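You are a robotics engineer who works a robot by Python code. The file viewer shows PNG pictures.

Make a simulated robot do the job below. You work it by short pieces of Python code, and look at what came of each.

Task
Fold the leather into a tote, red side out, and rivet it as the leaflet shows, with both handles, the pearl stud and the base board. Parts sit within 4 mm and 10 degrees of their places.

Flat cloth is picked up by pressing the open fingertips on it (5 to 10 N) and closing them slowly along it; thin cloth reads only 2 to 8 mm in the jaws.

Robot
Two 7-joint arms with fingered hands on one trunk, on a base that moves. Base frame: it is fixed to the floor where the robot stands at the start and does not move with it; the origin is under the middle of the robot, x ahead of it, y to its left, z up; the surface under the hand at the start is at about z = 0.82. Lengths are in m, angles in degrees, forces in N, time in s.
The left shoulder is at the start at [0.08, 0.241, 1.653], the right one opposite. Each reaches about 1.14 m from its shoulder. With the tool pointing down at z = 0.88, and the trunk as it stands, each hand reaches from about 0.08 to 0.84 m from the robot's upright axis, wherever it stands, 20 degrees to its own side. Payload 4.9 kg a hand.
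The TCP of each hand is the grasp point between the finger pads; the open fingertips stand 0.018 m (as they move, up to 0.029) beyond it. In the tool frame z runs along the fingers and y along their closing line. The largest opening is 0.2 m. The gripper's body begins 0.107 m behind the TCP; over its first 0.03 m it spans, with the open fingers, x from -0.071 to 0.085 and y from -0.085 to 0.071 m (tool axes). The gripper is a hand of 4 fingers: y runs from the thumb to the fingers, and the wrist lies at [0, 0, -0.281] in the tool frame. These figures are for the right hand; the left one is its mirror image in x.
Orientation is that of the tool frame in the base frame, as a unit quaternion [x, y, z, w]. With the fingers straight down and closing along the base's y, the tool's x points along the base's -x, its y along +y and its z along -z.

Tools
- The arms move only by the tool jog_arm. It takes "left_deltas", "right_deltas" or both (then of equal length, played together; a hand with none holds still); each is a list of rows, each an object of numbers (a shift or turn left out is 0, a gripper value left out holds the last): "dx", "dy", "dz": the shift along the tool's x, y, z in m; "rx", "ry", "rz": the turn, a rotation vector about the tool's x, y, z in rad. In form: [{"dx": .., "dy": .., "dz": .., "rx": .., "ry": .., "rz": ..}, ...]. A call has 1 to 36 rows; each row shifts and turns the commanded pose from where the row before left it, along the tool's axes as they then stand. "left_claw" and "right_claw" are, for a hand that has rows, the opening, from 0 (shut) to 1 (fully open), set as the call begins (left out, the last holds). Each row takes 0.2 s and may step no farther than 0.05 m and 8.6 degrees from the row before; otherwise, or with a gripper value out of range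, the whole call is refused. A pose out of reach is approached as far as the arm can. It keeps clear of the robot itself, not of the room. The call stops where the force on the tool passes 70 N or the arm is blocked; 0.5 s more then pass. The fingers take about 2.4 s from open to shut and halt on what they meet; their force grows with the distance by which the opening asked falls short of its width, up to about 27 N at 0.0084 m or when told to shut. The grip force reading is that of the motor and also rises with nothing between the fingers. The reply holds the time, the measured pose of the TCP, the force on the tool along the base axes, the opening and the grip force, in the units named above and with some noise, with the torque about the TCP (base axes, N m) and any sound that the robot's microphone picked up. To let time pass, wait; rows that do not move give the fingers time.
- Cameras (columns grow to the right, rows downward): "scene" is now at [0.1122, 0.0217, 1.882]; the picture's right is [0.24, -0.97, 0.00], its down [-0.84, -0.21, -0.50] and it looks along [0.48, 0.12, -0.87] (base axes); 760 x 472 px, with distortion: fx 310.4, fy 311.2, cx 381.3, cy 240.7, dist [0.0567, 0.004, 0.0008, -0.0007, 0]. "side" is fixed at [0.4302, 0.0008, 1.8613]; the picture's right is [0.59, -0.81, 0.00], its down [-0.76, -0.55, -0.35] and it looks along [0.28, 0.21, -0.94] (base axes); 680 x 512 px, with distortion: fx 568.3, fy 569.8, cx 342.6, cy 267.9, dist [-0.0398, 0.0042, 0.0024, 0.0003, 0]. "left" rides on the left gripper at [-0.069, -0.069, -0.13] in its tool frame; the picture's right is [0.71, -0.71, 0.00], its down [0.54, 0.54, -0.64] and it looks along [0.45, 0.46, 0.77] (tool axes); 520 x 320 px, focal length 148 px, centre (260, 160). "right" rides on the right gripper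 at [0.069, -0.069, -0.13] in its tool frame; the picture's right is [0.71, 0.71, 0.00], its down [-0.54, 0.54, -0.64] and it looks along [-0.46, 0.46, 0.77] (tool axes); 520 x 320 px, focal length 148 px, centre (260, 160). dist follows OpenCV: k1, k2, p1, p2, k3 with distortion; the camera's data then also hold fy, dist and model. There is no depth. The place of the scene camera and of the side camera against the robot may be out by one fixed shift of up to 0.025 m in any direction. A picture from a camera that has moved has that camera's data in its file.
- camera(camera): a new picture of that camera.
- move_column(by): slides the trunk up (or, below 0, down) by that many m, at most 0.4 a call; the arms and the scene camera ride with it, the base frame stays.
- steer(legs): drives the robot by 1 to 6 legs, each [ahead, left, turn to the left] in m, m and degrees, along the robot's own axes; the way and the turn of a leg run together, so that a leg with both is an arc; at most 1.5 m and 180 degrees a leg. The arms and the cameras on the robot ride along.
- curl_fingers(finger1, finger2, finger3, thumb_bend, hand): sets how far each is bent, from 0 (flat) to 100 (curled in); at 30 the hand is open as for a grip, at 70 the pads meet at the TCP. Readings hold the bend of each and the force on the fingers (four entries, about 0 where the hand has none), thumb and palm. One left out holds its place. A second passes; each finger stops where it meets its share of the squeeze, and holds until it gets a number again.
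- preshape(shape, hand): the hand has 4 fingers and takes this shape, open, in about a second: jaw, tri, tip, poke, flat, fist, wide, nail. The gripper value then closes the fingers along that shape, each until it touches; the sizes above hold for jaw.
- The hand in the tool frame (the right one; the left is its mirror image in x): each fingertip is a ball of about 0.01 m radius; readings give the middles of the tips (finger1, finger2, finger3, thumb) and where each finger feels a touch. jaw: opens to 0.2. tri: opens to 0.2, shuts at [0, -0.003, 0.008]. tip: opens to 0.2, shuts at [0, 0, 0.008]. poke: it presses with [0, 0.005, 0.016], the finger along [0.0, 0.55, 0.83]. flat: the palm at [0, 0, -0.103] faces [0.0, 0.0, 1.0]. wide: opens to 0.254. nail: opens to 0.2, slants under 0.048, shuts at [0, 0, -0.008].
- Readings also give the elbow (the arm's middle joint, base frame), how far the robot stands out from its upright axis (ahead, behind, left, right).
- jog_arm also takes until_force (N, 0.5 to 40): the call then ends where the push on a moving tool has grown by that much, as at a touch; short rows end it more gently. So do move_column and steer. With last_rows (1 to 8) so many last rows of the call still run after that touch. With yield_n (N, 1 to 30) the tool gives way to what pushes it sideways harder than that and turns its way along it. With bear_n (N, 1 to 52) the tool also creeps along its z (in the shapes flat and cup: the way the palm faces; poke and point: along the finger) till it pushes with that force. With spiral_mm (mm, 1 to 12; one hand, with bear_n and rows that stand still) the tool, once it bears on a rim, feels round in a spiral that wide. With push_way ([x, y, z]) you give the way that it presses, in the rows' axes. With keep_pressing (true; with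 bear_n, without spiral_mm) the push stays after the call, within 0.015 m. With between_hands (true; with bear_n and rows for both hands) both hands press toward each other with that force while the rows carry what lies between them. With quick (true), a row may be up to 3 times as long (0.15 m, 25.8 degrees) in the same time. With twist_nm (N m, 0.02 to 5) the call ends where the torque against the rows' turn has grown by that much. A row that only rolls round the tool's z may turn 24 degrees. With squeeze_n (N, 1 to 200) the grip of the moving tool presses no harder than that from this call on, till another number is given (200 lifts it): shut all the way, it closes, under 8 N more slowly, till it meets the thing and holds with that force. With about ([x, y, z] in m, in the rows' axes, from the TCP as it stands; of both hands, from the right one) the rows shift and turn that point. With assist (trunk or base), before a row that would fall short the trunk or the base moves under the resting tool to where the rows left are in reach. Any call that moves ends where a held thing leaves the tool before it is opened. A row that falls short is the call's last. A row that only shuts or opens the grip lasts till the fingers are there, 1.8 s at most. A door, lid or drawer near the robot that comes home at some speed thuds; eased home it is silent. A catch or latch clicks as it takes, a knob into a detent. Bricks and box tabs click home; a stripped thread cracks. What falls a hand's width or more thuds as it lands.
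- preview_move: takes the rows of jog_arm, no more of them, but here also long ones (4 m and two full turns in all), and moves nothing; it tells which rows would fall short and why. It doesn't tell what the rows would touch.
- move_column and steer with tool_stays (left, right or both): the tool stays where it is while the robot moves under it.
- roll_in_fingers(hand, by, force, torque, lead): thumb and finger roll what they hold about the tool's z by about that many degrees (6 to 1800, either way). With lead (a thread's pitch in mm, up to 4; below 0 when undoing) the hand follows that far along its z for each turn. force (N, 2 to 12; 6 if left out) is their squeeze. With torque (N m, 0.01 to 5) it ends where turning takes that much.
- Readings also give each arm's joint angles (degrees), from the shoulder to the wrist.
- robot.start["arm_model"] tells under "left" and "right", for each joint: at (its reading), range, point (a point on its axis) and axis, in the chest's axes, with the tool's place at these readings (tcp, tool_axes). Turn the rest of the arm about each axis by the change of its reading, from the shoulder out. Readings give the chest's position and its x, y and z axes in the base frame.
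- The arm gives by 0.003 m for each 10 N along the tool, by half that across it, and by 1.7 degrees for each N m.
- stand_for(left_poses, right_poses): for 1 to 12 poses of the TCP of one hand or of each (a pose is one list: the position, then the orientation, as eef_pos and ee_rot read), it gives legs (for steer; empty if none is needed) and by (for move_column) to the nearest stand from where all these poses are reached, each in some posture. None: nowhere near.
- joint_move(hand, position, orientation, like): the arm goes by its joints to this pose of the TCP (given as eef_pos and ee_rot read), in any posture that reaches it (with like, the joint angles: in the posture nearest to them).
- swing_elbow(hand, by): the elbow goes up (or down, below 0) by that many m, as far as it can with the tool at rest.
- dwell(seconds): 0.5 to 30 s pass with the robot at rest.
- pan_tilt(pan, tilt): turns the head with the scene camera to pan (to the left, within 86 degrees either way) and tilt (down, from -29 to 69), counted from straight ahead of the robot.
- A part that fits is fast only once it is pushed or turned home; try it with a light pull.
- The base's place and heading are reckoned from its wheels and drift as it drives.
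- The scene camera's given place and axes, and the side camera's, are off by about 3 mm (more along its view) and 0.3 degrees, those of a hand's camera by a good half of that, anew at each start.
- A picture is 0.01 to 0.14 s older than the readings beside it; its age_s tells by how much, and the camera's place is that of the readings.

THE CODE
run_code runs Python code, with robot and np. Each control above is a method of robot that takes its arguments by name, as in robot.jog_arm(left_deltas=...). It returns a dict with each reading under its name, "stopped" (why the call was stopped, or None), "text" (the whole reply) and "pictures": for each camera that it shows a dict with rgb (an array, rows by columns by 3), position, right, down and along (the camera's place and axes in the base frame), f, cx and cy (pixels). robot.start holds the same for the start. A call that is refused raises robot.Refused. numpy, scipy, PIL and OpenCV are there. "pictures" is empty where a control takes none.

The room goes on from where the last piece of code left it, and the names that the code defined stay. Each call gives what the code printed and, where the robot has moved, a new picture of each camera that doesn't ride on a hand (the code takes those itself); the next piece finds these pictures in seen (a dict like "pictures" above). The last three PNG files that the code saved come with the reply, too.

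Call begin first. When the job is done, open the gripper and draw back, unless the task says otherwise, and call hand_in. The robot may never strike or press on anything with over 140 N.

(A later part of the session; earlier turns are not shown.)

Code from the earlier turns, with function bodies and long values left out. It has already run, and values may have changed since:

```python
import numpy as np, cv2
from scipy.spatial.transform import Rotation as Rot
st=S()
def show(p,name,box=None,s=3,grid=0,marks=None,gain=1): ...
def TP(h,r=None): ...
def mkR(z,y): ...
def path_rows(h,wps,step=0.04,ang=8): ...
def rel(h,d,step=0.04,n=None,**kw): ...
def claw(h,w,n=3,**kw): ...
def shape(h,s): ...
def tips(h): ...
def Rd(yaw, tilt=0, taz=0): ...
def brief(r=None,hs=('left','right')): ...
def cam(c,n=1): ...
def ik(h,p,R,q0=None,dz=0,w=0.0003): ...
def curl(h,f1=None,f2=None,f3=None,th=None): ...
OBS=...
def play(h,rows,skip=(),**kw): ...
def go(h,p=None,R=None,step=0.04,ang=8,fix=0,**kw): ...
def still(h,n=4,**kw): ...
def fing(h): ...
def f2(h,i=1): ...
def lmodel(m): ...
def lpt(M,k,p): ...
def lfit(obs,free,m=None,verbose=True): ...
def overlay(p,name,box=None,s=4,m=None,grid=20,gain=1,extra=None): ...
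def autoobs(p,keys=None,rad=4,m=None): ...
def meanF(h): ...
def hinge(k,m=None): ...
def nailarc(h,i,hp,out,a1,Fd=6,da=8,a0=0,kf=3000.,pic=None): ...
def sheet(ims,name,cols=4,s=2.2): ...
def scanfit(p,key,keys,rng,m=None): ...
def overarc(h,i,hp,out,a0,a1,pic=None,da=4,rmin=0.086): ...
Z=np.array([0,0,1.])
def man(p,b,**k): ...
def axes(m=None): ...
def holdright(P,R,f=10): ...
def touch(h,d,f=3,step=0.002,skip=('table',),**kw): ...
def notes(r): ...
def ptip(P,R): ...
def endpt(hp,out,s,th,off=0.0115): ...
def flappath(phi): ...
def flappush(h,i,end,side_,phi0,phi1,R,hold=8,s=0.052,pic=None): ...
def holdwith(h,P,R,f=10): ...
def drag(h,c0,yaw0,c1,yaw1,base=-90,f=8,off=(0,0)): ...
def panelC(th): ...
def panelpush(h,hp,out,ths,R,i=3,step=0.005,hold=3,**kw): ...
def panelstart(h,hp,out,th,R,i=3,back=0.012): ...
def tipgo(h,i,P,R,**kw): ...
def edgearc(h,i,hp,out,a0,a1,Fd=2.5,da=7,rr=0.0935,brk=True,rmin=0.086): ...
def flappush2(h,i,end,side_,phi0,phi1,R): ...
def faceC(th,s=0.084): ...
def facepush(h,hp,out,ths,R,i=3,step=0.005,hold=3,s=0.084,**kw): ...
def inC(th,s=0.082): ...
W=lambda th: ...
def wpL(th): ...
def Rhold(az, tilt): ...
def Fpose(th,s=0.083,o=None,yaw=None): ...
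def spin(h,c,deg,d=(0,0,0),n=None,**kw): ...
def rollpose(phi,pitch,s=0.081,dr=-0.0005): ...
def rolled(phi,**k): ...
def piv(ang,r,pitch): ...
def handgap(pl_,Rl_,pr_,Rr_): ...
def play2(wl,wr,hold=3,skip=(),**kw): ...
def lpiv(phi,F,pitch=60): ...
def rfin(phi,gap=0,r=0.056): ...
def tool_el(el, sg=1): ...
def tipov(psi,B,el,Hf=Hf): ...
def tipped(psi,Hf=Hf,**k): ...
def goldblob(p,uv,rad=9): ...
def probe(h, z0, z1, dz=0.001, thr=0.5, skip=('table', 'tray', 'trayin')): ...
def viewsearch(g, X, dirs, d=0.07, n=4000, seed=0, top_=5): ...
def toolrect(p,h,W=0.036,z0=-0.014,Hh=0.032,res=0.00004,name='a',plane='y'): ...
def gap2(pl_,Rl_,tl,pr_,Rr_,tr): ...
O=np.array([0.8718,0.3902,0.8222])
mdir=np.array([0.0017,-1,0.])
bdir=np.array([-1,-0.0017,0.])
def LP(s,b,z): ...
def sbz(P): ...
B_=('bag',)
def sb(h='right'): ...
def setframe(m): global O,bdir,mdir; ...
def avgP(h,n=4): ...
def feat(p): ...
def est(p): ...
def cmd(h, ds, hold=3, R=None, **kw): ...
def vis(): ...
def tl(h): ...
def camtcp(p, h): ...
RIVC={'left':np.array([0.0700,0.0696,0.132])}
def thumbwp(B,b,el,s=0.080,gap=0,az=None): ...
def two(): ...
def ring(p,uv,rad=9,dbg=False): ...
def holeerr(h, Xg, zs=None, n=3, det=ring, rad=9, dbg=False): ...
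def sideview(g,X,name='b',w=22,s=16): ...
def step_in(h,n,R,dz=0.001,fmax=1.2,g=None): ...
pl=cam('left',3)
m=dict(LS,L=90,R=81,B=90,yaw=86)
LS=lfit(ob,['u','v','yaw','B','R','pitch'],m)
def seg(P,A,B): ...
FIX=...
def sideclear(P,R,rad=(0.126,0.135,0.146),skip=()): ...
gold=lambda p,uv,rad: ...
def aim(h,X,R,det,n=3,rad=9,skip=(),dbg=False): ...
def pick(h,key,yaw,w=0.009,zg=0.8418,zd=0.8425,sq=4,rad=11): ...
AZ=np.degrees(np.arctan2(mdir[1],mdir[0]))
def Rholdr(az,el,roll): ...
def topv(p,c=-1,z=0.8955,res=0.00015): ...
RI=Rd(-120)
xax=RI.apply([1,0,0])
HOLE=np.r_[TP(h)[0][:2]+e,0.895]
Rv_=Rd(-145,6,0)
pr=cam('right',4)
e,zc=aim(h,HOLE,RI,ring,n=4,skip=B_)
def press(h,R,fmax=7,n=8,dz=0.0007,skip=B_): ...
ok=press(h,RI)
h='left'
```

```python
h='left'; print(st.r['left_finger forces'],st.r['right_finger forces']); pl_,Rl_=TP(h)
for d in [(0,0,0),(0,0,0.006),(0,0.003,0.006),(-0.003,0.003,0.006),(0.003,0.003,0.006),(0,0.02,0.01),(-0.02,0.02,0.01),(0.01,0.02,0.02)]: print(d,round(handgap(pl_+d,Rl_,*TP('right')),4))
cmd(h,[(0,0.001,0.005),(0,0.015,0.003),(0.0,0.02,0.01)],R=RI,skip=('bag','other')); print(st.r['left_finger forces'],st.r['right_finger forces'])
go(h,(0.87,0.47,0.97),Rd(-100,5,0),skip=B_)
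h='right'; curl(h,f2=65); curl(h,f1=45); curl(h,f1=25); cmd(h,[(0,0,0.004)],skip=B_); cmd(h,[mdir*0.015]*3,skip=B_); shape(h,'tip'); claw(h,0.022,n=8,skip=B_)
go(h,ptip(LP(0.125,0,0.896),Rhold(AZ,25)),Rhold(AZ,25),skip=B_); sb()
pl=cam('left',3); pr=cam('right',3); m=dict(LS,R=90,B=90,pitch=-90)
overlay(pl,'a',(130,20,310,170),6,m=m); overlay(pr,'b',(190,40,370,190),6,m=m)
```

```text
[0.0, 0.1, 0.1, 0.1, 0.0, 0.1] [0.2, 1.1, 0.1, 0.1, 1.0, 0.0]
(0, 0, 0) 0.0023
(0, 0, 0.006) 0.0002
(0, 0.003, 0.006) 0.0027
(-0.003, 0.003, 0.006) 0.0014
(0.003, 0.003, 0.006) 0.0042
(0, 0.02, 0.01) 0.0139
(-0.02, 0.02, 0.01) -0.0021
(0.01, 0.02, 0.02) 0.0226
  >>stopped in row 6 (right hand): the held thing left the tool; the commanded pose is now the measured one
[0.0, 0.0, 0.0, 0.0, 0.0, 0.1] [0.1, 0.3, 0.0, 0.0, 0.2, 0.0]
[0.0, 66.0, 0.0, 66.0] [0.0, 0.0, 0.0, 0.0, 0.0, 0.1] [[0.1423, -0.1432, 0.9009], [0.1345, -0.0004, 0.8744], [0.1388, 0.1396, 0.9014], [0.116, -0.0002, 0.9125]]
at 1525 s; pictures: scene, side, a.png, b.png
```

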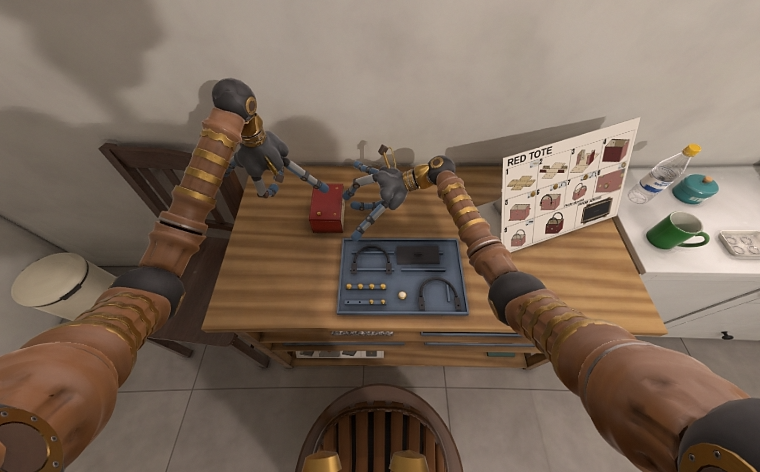

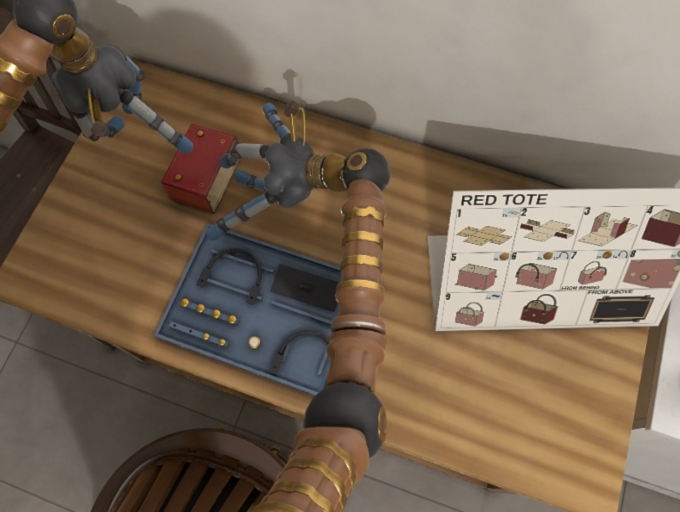

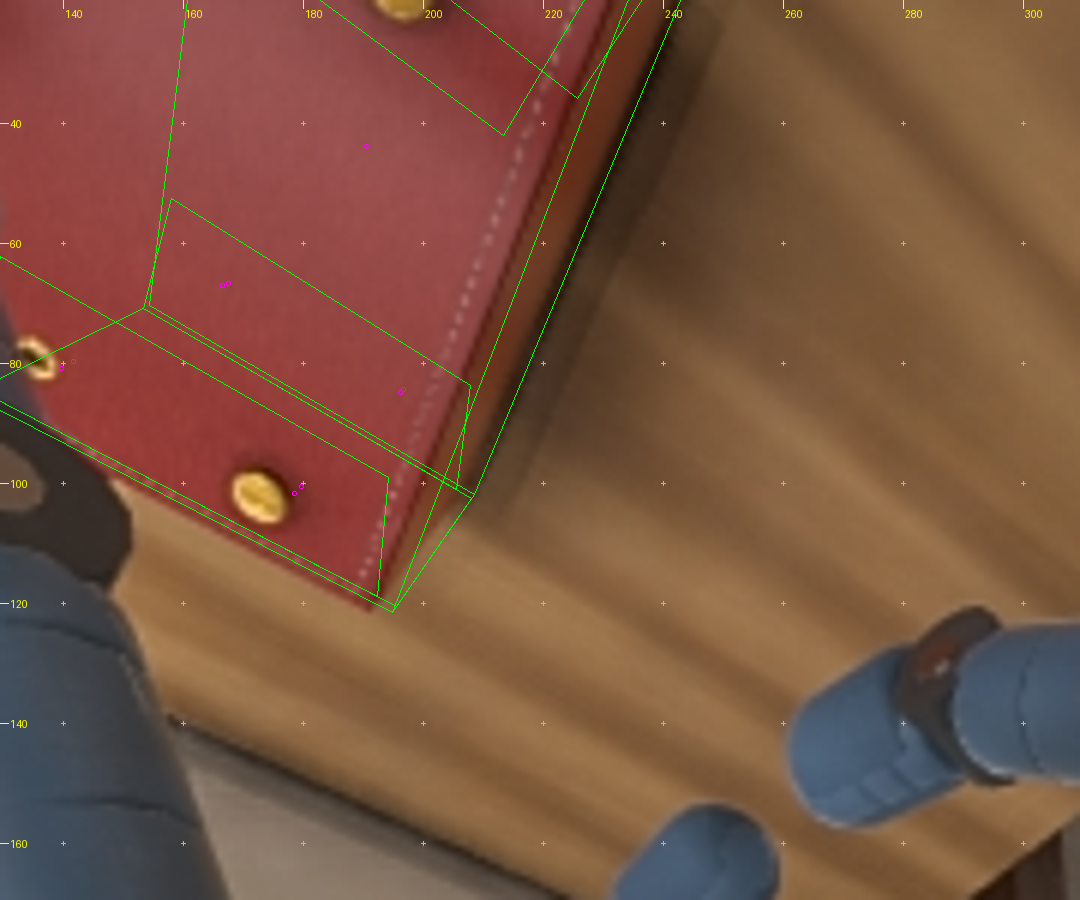

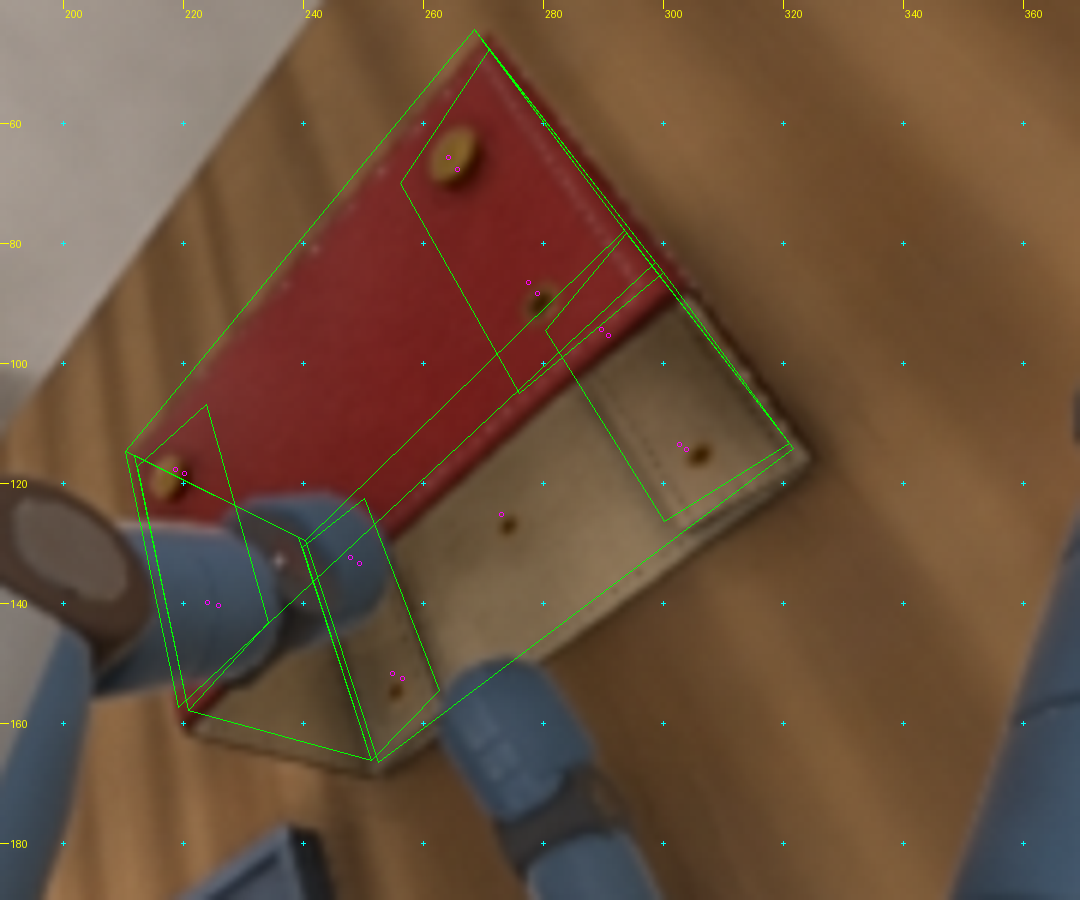

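```python
go('left',(0.72,0.55,0.99),Rd(-80,20,0),skip=B_)
h='right'; O=O+mdir*0.003
go(h,ptip(LP(0.080,0,0.894),Rhold(AZ,20)),Rhold(AZ,20),skip=B_,step=0.01); claw(h,0,n=8,squeeze_n=6,skip=B_); fing(h)
def standwp(psi,el,s=0.080,dz=0):
    f=np.radians(psi); d=mdir*np.cos(f)+Z*np.sin(f); n=Z*np.cos(f)-mdir*np.sin(f); R=Rhold(AZ,el) if el<89.9 else mkR(-Z,mdir)
    return ptip(O+0.072*n+s*d+Z*dz,R),R
W=[standwp(t,np.interp(t,[0,15,45],[20,22,50])) for t in np.arange(3,45.1,3)]
play(h,path_rows(h,W)+[dict(dx=0)]*2,skip=B_); fing(h)
RV=mkR(-Z,mdir)
go(h,W[-1][0]+[0,-0.01,0.025],Rhold(AZ,58),step=0.008,ang=4,skip=B_); go(h,(0.85,0.22,0.955),RV,step=0.015,ang=4,skip=B_); still(h,3); fing(h); brief(hs=h)
pr=cam(h,2); show(pr,'a',(130,30,400,230),4); show(cam('side',2),'b',(180,80,380,260),5)
```

```text
ff [0.0, 5.3, 0.0, 0.1, 5.5, 0.0] w 0.0 gf 5.7 meanF [-0.1  0.1  0.2] p [0.8694 0.2947 0.8974] tips [[0.8684, 0.2988, 0.8858], [0.8689, 0.3056, 0.903]] touch [None, [0.8693, 0.2995, 0.8933], None, [0.8691, 0.3048, 0.8955]]
  ff [0.0, 5.4, 0.1, 0.1, 4.8, 0.1] w 0.0 gf 6.0 meanF [ 0.   0.3 -1. ] p [0.8669 0.373  0.937 ] tips [[0.8661, 0.3708, 0.9248], [0.8664, 0.3852, 0.9365]] touch [None, [0.8671, 0.3772, 0.9304], None, [0.8668, 0.379, 0.931]]
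  ff [0.0, 5.4, 0.0, 0.1, 5.0, 0.0] w 0.0 gf 6.1 meanF [ 0.1 -0.1 -0.5] p [0.8507 0.2204 0.9564] tips [[0.8502, 0.2109, 0.9485], [0.8506, 0.2277, 0.9483]] touch [None, [0.8501, 0.2181, 0.9496], None, [0.8503, 0.2214, 0.9477]]
t=1539.2 stopped=None
 right p=[0.8507 0.2204 0.9564] z=[ 0.006  0.001 -1.   ] y=[ 0.034 -0.999 -0.001] F=[ 0.9 -0.2 -0.6] w=0.0000 gf=6.1 ff=[0.0, 5.4, 0.0, 0.1, 5.0, 0.0] J=[   8   50  -59   77   43 -104  140]
at 1539 s; pictures: scene, side, a.png, b.png
```

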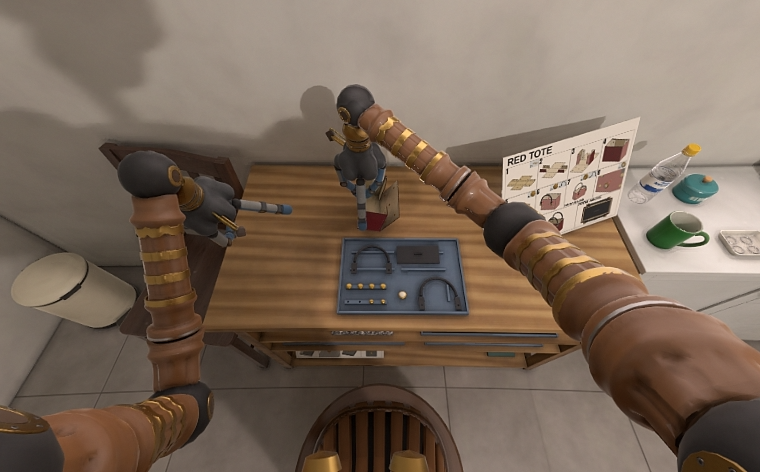

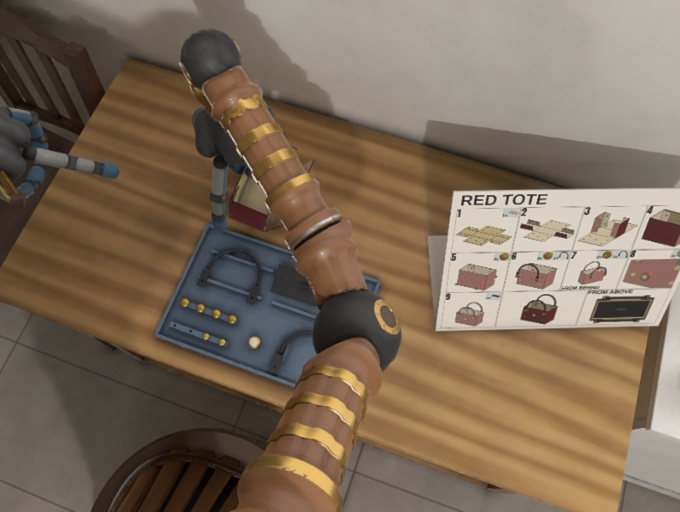

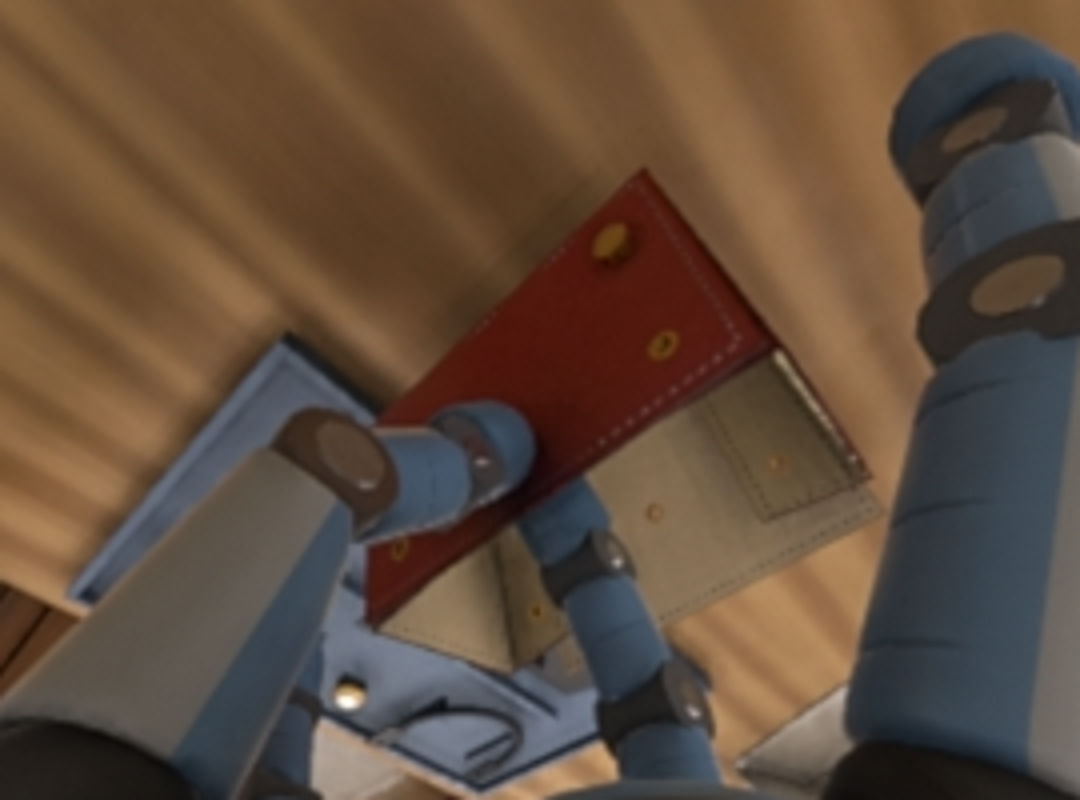

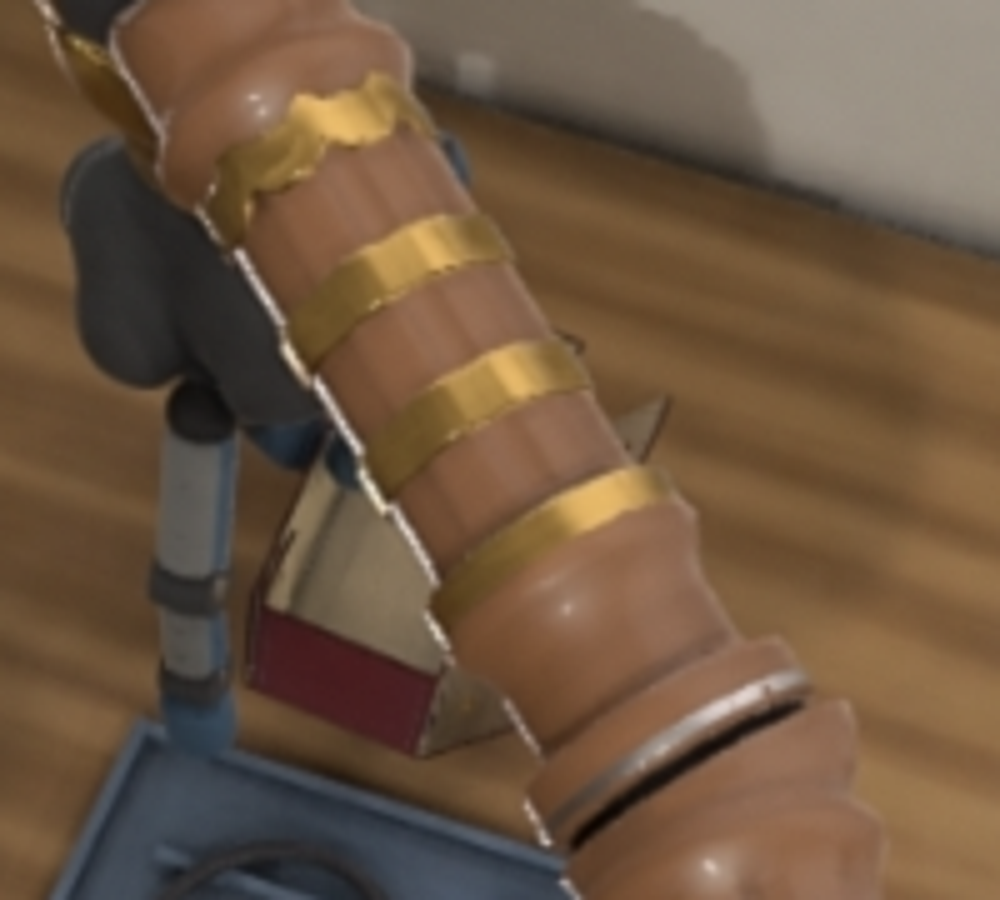

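```python
import inspect
names=[k for k,v in globals().items() if callable(v) and getattr(v,'__module__',None) in (None,'__main__',globals().get('__name__')) and not k.startswith('_')]
ps=cam('side',2); pc=cam('scene',2)
show(ps,'a',(0,0,680,512),2)
show(pc,'b',(150,50,550,400),3)
brief(); print(O,mdir,bdir,AZ); print(LS); print(OBS.keys()); print(RIVC,FIX if 'FIX' in globals() else None)
M=lmodel(LS); print(type(M),len(M)); print(M[0].keys() if hasattr(M[0],'keys') else M[0]); print(M[1].keys() if hasattr(M[1],'keys') else M[1]);print(M[2].keys())
```

```text
t=1539.2 stopped=None
 left p=[0.7215 0.5487 0.9907] z=[ 0.343 -0.003 -0.939] y=[0.924 0.179 0.337] F=[ 0.3 -0.5  0.2] w=0.0113 gf=0.2 ff=[0.0, 0.0, 0.1, 0.0, 0.1, 0.0] J=[  69   14  -57  125   18 -112    8]
 right p=[0.8507 0.2204 0.9564] z=[ 0.006  0.001 -1.   ] y=[ 0.034 -0.999 -0.001] F=[ 0.9 -0.2 -0.6] w=0.0000 gf=6.1 ff=[0.0, 5.4, 0.0, 0.1, 5.0, 0.0] J=[   8   50  -59   77   43 -104  140]
[0.8666 0.3835 0.8222] [ 0.0321 -0.9995  0.    ] [-0.9995 -0.0321  0.    ] -88.16218726891415
{'u': 0.866553540949996, 'v': 0.38605442763831194, 'yaw': 91.83781273108583, 'F': 90, 'B': 89.76930885852134, 'L': 90, 'R': 80.35173137882788, 'LF': 94.26038457640045, 'LB': 90, 'RF': 91.04553275948969, 'RB': 91.91833288399971, 'z': np.float64(0.8582000000000001), 'roll': 0, 'pitch': -90.70874752534496}
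dict_keys(['wall', 'table', 'tray', 'chairback', 'cabinet', 'leaflet', 'leafbase', 'trayin', 'bag'])
{'left': array([0.07  , 0.0696, 0.132 ])} {'rim': [((0.525, -0.073), (0.525, 0.285)), ((0.525, 0.285), (0.766, 0.285)), ((0.766, 0.285), (0.766, -0.073)), ((0.766, -0.073), (0.525, -0.073))], 'rails': [((0.559, 0.147), (0.559, 0.267)), ((0.603, 0.147), (0.603, 0.267)), ((0.667, 0.125), (0.667, 0.258)), ((0.72, 0.125), (0.72, 0.258))], 'h1': [((0.645, 0.2426), (0.7, 0.243)), ((0.7, 0.243), (0.7335, 0.193)), ((0.7335, 0.193), (0.7, 0.141)), ((0.7, 0.141), (0.645, 0.1405))], 'h2': [((0.54, 0.052), (0.6, 0.054)), ((0.6, 0.054), (0.632, 0.005)), ((0.632, 0.005), (0.6, -0.047)), ((0.6, -0.047), (0.545, -0.049))], 'board': [((0.668, -0.011), (0.668, 0.116)), ((0.685, -0.011), (0.685, 0.116)), ((0.7, -0.011), (0.7, 0.116)), ((0.715, -0.011), (0.715, 0.116)), ((0.733, -0.011), (0.733, 0.116))]}
<class 'tuple'> 3
dict_keys(['F_LL', 'F_LR', 'F_UL', 'F_UR', 'F_C', 'F_cL', 'F_cR', 'B_LL', 'B_LR', 'B_UL', 'B_UR', 'B_cL', 'B_cR', 'L_cB', 'L_cF', 'LF_L', 'LF_U', 'LF_cL', 'LF_cU', 'LB_L', 'LB_U', 'LB_cL', 'LB_cU', 'R_cB', 'R_cF', 'RF_L', 'RF_U', 'RF_cL', 'RF_cU', 'RB_L', 'RB_U', 'RB_cL', 'RB_cU'])
dict_keys(['base', 'F', 'B', 'L', 'LF', 'LB', 'R', 'RF', 'RB'])
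dict_keys(['base', 'F', 'B', 'L', 'LF', 'LB', 'R', 'RF', 'RB'])
at 1539 s; pictures: a.png, b.png
```

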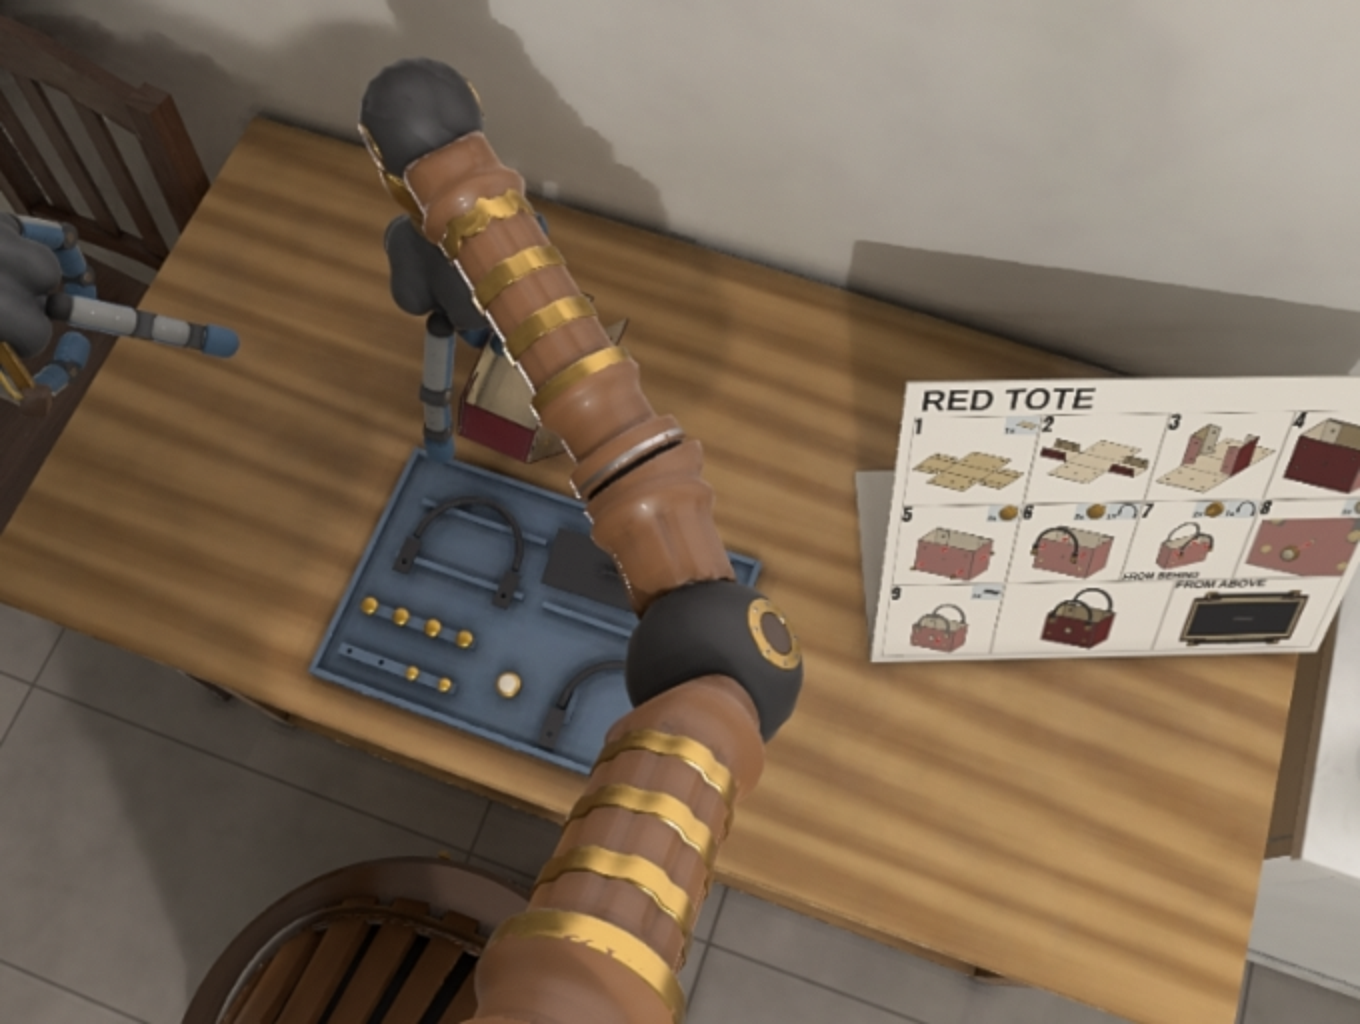

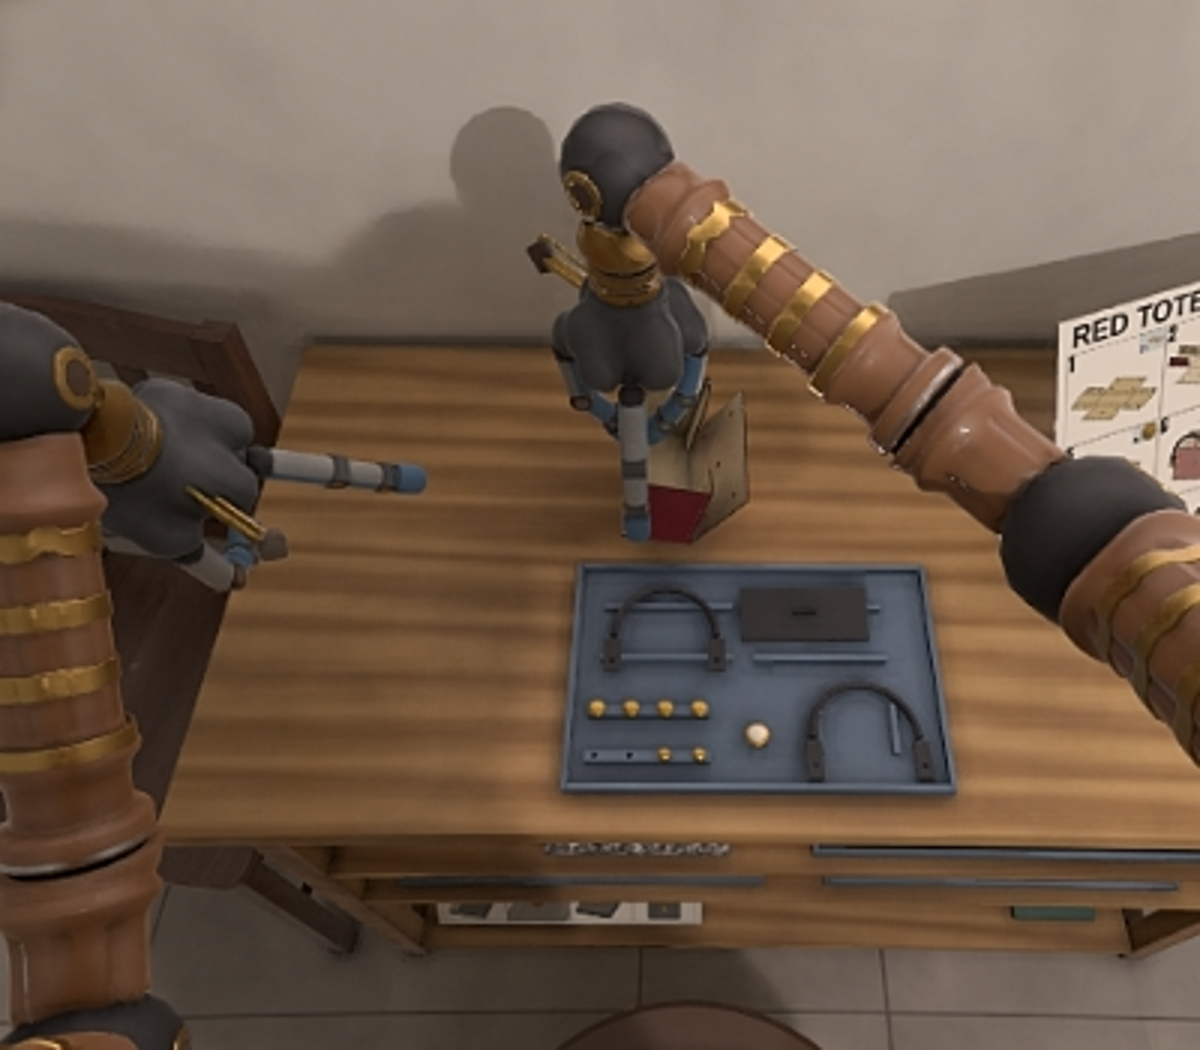

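```python
p,R=TP('right')
for d in (-30,30):
    q=ik('right',p,Rot.from_euler('z',d,degrees=True)*R); print(d,np.round(q[0]) )
print(tips('left'))
print(OBS['bag'])
```

```text
-30 [ -34.   39.   16.   76.  -11. -113.  136.]
30 [ -34.   38.   16.   76.  -11. -113.   76.]
[[0.7411 0.4064 1.0115]
 [0.7334 0.5518 1.0037]
 [0.693  0.6924 0.9937]
 [0.7056 0.5465 0.9934]]
((0.872, 0.345, 0.9), Rotation.from_matrix(array([[1., 0., 0.],
                            [0., 1., 0.],
                            [0., 0., 1.]])), (0.13, 0.052, 0.08))
at 1539 s; pictures: none, as the robot has not moved
```

```python
rel('right',(0,0,0.008),skip=B_)
p,R=TP('right')
spin('right',p,90,skip=B_); brief(hs=('right',))
a=cam('scene',1)
p,R=TP('right')
spin('right',p,88,skip=B_); brief(hs=('right',))
b=cam('scene',1)
sheet([a['rgb'][130:270,300:440],b['rgb'][130:270,300:440]],'a',cols=2,s=5)
```

```text
t=1546.8 stopped=None
 right p=[0.8532 0.2199 0.9638] z=[-0.002  0.006 -1.   ] y=[ 0.999  0.033 -0.002] F=[ 0.5  0.3 -0.4] w=0.0000 gf=6.3 ff=[0.0, 5.6, 0.0, 0.0, 5.4, 0.0] J=[ 12  59 -73  77  56 -97  56]
t=1553.7 stopped=None
 right p=[0.8533 0.2199 0.9636] z=[-0.007 -0.003 -1.   ] y=[ 0.006  1.    -0.003] F=[-0.6 -0.  -0.8] w=0.0000 gf=5.5 ff=[0.0, 5.8, 0.1, 0.1, 5.6, 0.0] J=[ 14  67 -84  76  66 -90 -28]
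at 1554 s; pictures: scene, side, a.png
```

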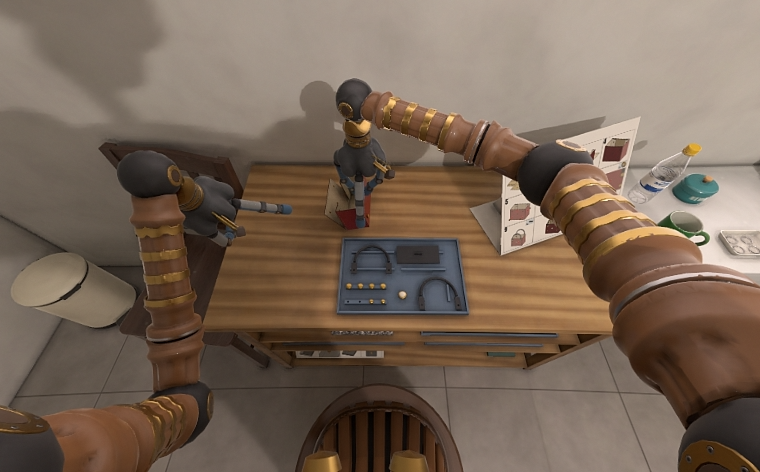

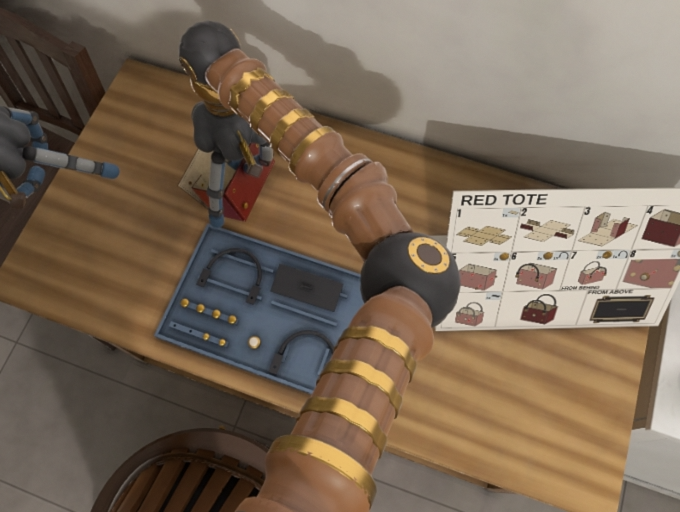

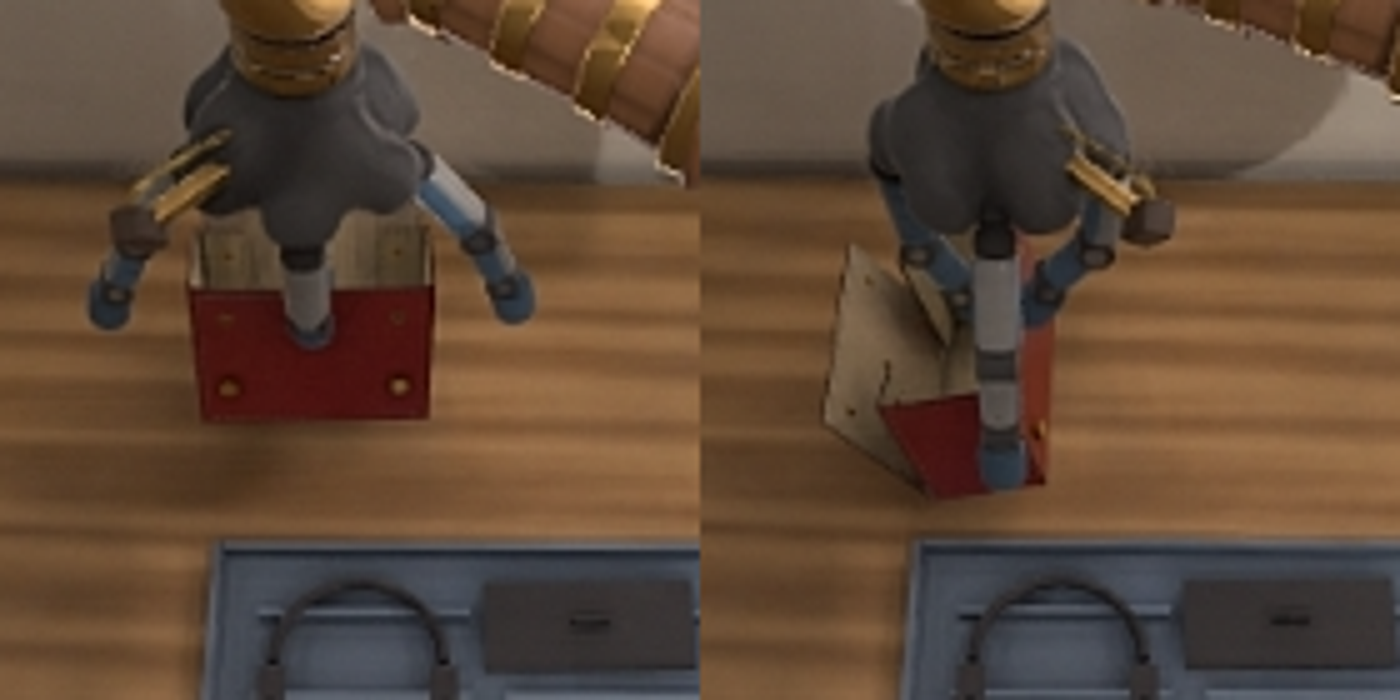

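```python
R=mkR(-Z,np.array([0,1.,0]))
go('right',(0.865,0.30,0.955),R,step=0.015,skip=B_); brief(hs=('right',))
cmd('right',[(0,0,-0.007)]*4,R=R,skip=B_); tl('right')
ims=[]
for i in range(5):
    cmd('right',[(0,0,-0.004)],R=R,hold=4,skip=B_); tl('right')
    if meanF('right')[2]>0.6: break
b=cam('scene',2); s_=cam('side',2)
sheet([b['rgb'][140:260,280:400],s_['rgb'][90:210,140:260]],'a',cols=2,s=6)
```

```text
t=1555.5 stopped=None
 right p=[0.8645 0.3014 0.9545] z=[-0.003 -0.004 -1.   ] y=[-0.004  1.    -0.004] F=[-0.2 -0.1 -0.5] w=0.0000 gf=6.1 ff=[0.0, 5.8, 0.0, 0.0, 5.5, 0.0] J=[  2  68 -82  64  66 -88 -29]
z 0.9260 [0.8645 0.3   ] F [ 0.4  0.  -1. ] ff 5.8 5.7 w 0.0 touch [-0.0006, 0.0021, 0.0052] [0.0002, -0.0011, 0.009]
z 0.9239 [0.8648 0.3008] F [-0.1 -1.9  2.1] ff 5.5 7.9 w 0.0 touch [0.0002, 0.0024, 0.0069] [0.0, -0.0009, 0.0091]
at 1558 s; pictures: scene, side, a.png
```

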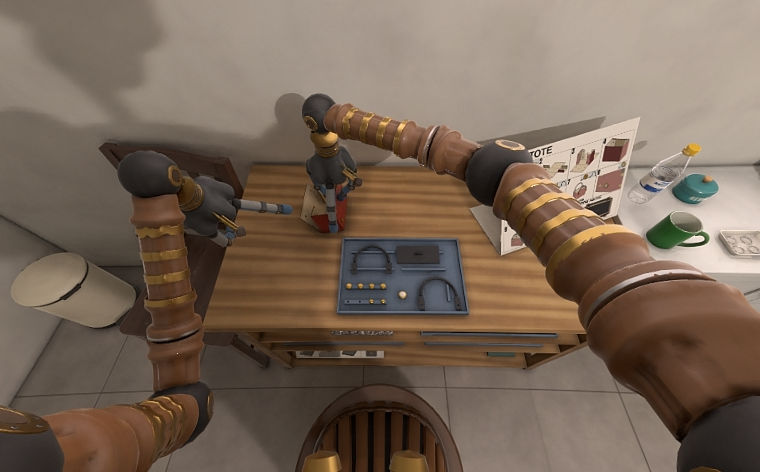

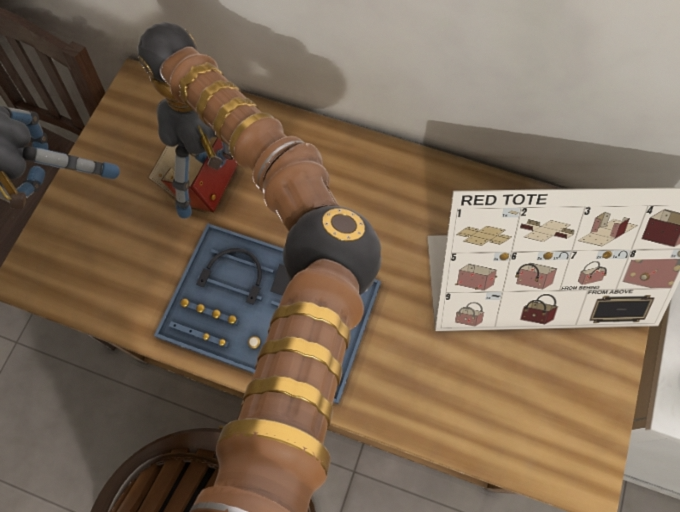

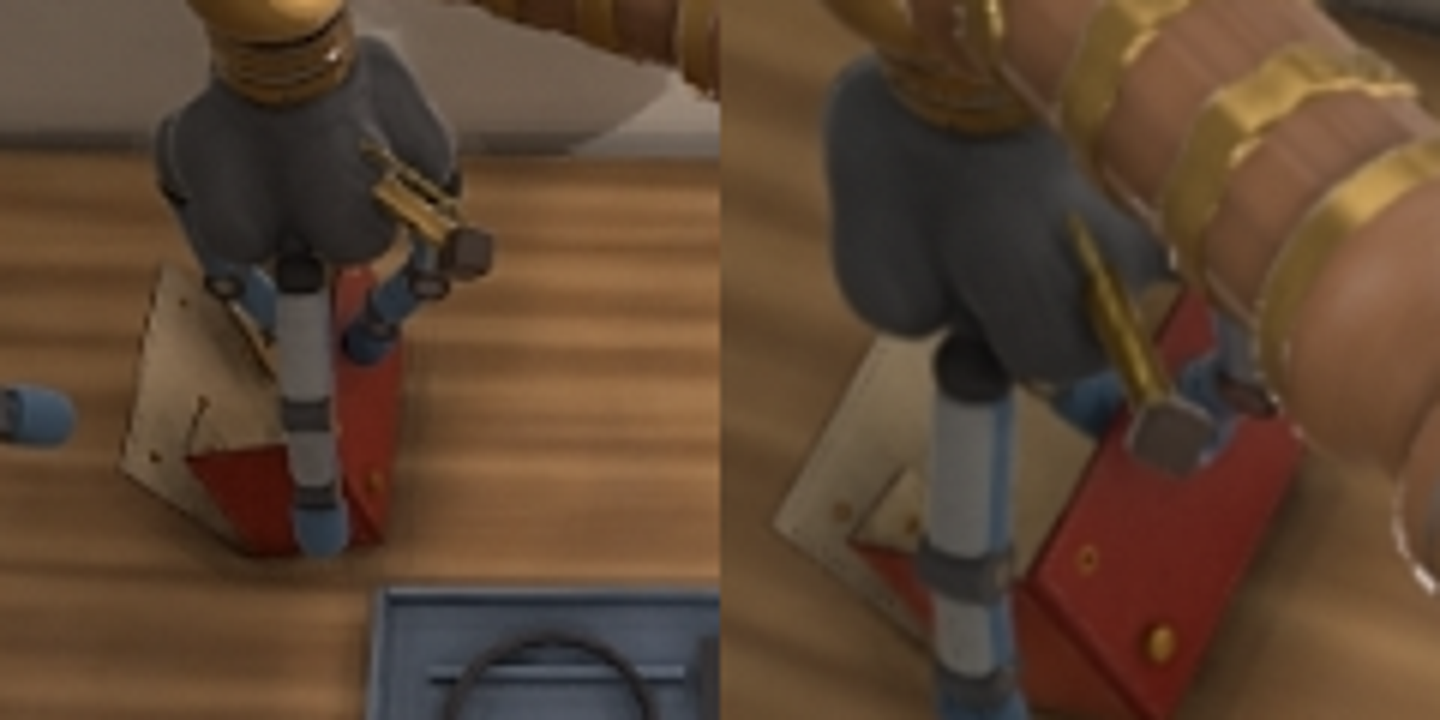

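```python
cmd('right',[(0,0,0.006),(0,0.01,0),(0,0.01,0),(0,0,-0.004)],R=R,skip=B_); tl('right')
def arcp(th): 
    t=np.radians(th); return np.array([0,-0.072*np.cos(t)+0.08*np.sin(t),0.072*np.sin(t)+0.08*np.cos(t)])
ths=[14,11,8,5,2,0]
for a,b in zip(ths[:-1],ths[1:]):
    cmd('right',[arcp(b)-arcp(a)],R=R,hold=3,skip=B_); tl('right')
    if meanF('right')[2]>3: break
b=cam('scene',2); s_=cam('side',2)
sheet([b['rgb'][140:260,280:400],s_['rgb'][90:210,140:260]],'a',cols=2,s=6)
```

```text
z 0.9261 [0.8626 0.3215] F [ 0.1 -0.1 -0.6] ff 6.0 5.9 w 0.0 touch [-0.0003, 0.0019, 0.0053] [0.0, -0.0015, 0.009]
z 0.9218 [0.864  0.3168] F [-0.4 -0.1  0.1] ff 5.4 5.6 w 0.0 touch [-0.0001, 0.003, 0.0063] [0.0, -0.0011, 0.0087]
z 0.9200 [0.8644 0.3115] F [-0.2 -0.3  0.1] ff 5.3 5.7 w 0.0 touch [0.0005, 0.0007, 0.0067] [0.0003, -0.0018, 0.0095]
z 0.9153 [0.8637 0.3079] F [-0.6 -0.2  0. ] ff 5.4 5.8 w 0.0 touch [-0.0002, 0.0007, 0.007] [0.0, -0.0013, 0.0078]
z 0.9118 [0.8648 0.3042] F [ 0.5 -0.5 -0.1] ff 5.2 5.5 w 0.0 touch [0.0003, 0.0014, 0.0083] [-0.0004, 0.0001, 0.0079]
z 0.9094 [0.8641 0.2996] F [-0.4 -0.   0.1] ff 5.5 5.6 w 0.0 touch [-0.0008, 0.0005, 0.008] [-0.0001, -0.001, 0.008]
at 1564 s; pictures: scene, side, a.png
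```

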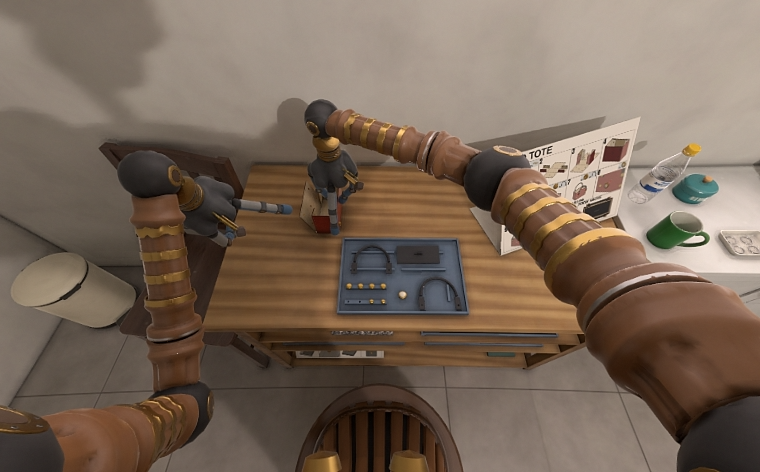

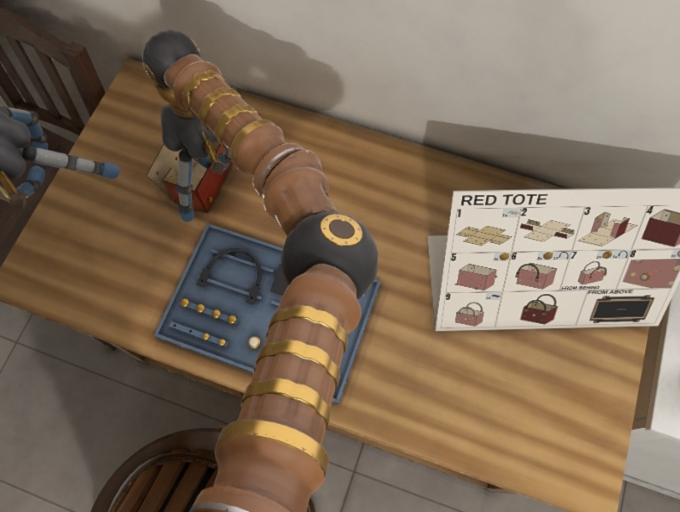

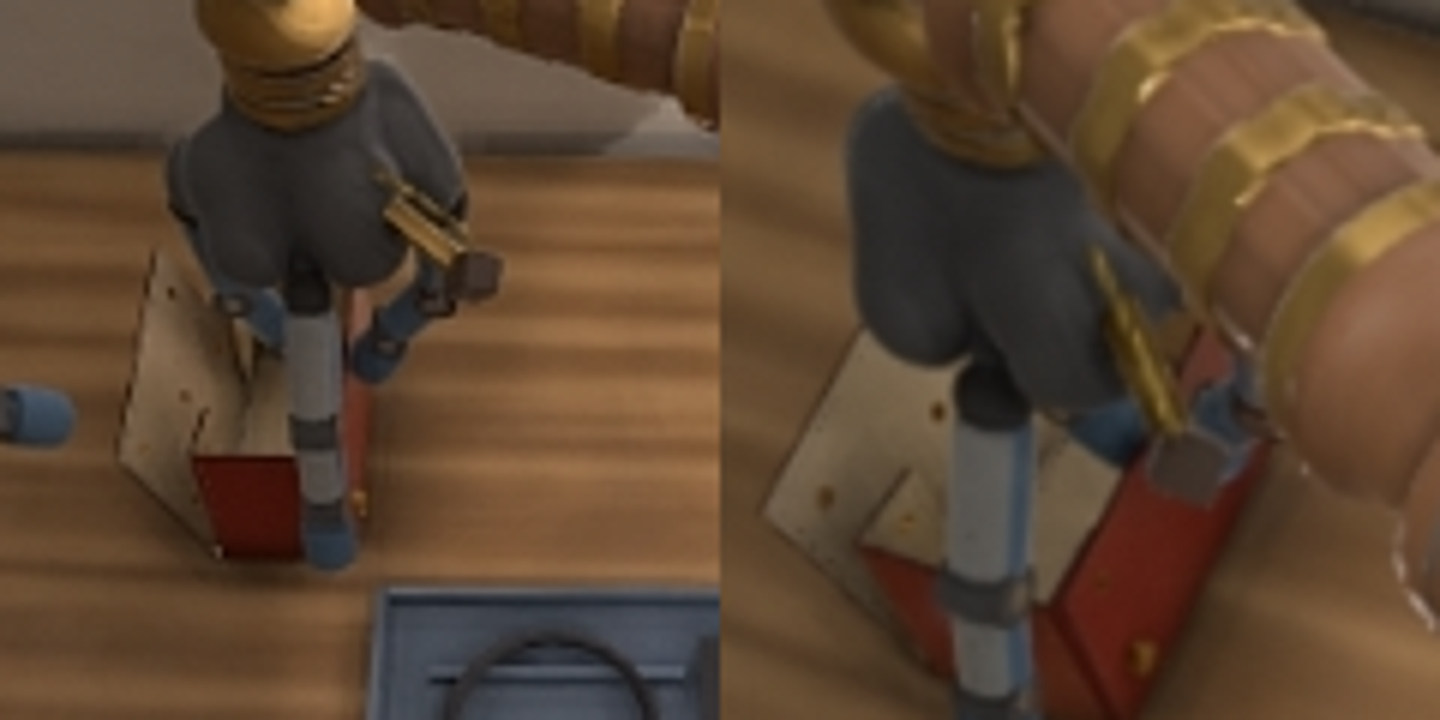

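```python
claw('right',0.025,n=5,skip=B_); tl('right')
cmd('right',[(0,0,0.015)]*5,R=R,skip=B_,hold=1)
go('right',(0.85,0.20,0.99),R,skip=B_)
p,_=TP('right'); spin('right',p,-90,n=12,skip=B_); p,_=TP('right'); spin('right',p,-90,n=12,skip=B_)
go('right',(0.85,0.16,0.99),Rhold(-90,60),skip=B_); brief(hs=('right',))
ps=cam('side',3); pc=cam('scene',3)
show(ps,'a',(130,100,250,230),7,grid=10); show(pc,'b',(285,170,365,245),11,grid=10)
```

```text
z 0.9093 [0.8642 0.2997] F [-0.2 -0.1  0.2] ff 0.0 0.0 w 0.0228 touch None None
t=1577.4 stopped=None
 right p=[0.8528 0.1591 0.989 ] z=[ 0.001  0.503 -0.864] y=[ 0.004 -0.864 -0.503] F=[-0.4 -0.7 -0.7] w=0.0229 gf=0.1 ff=[0.0, 0.1, 0.0, 0.0, 0.0, 0.0] J=[ 24  38 -48  89  56 -96 127]
at 1577 s; pictures: scene, side, a.png, b.png
```

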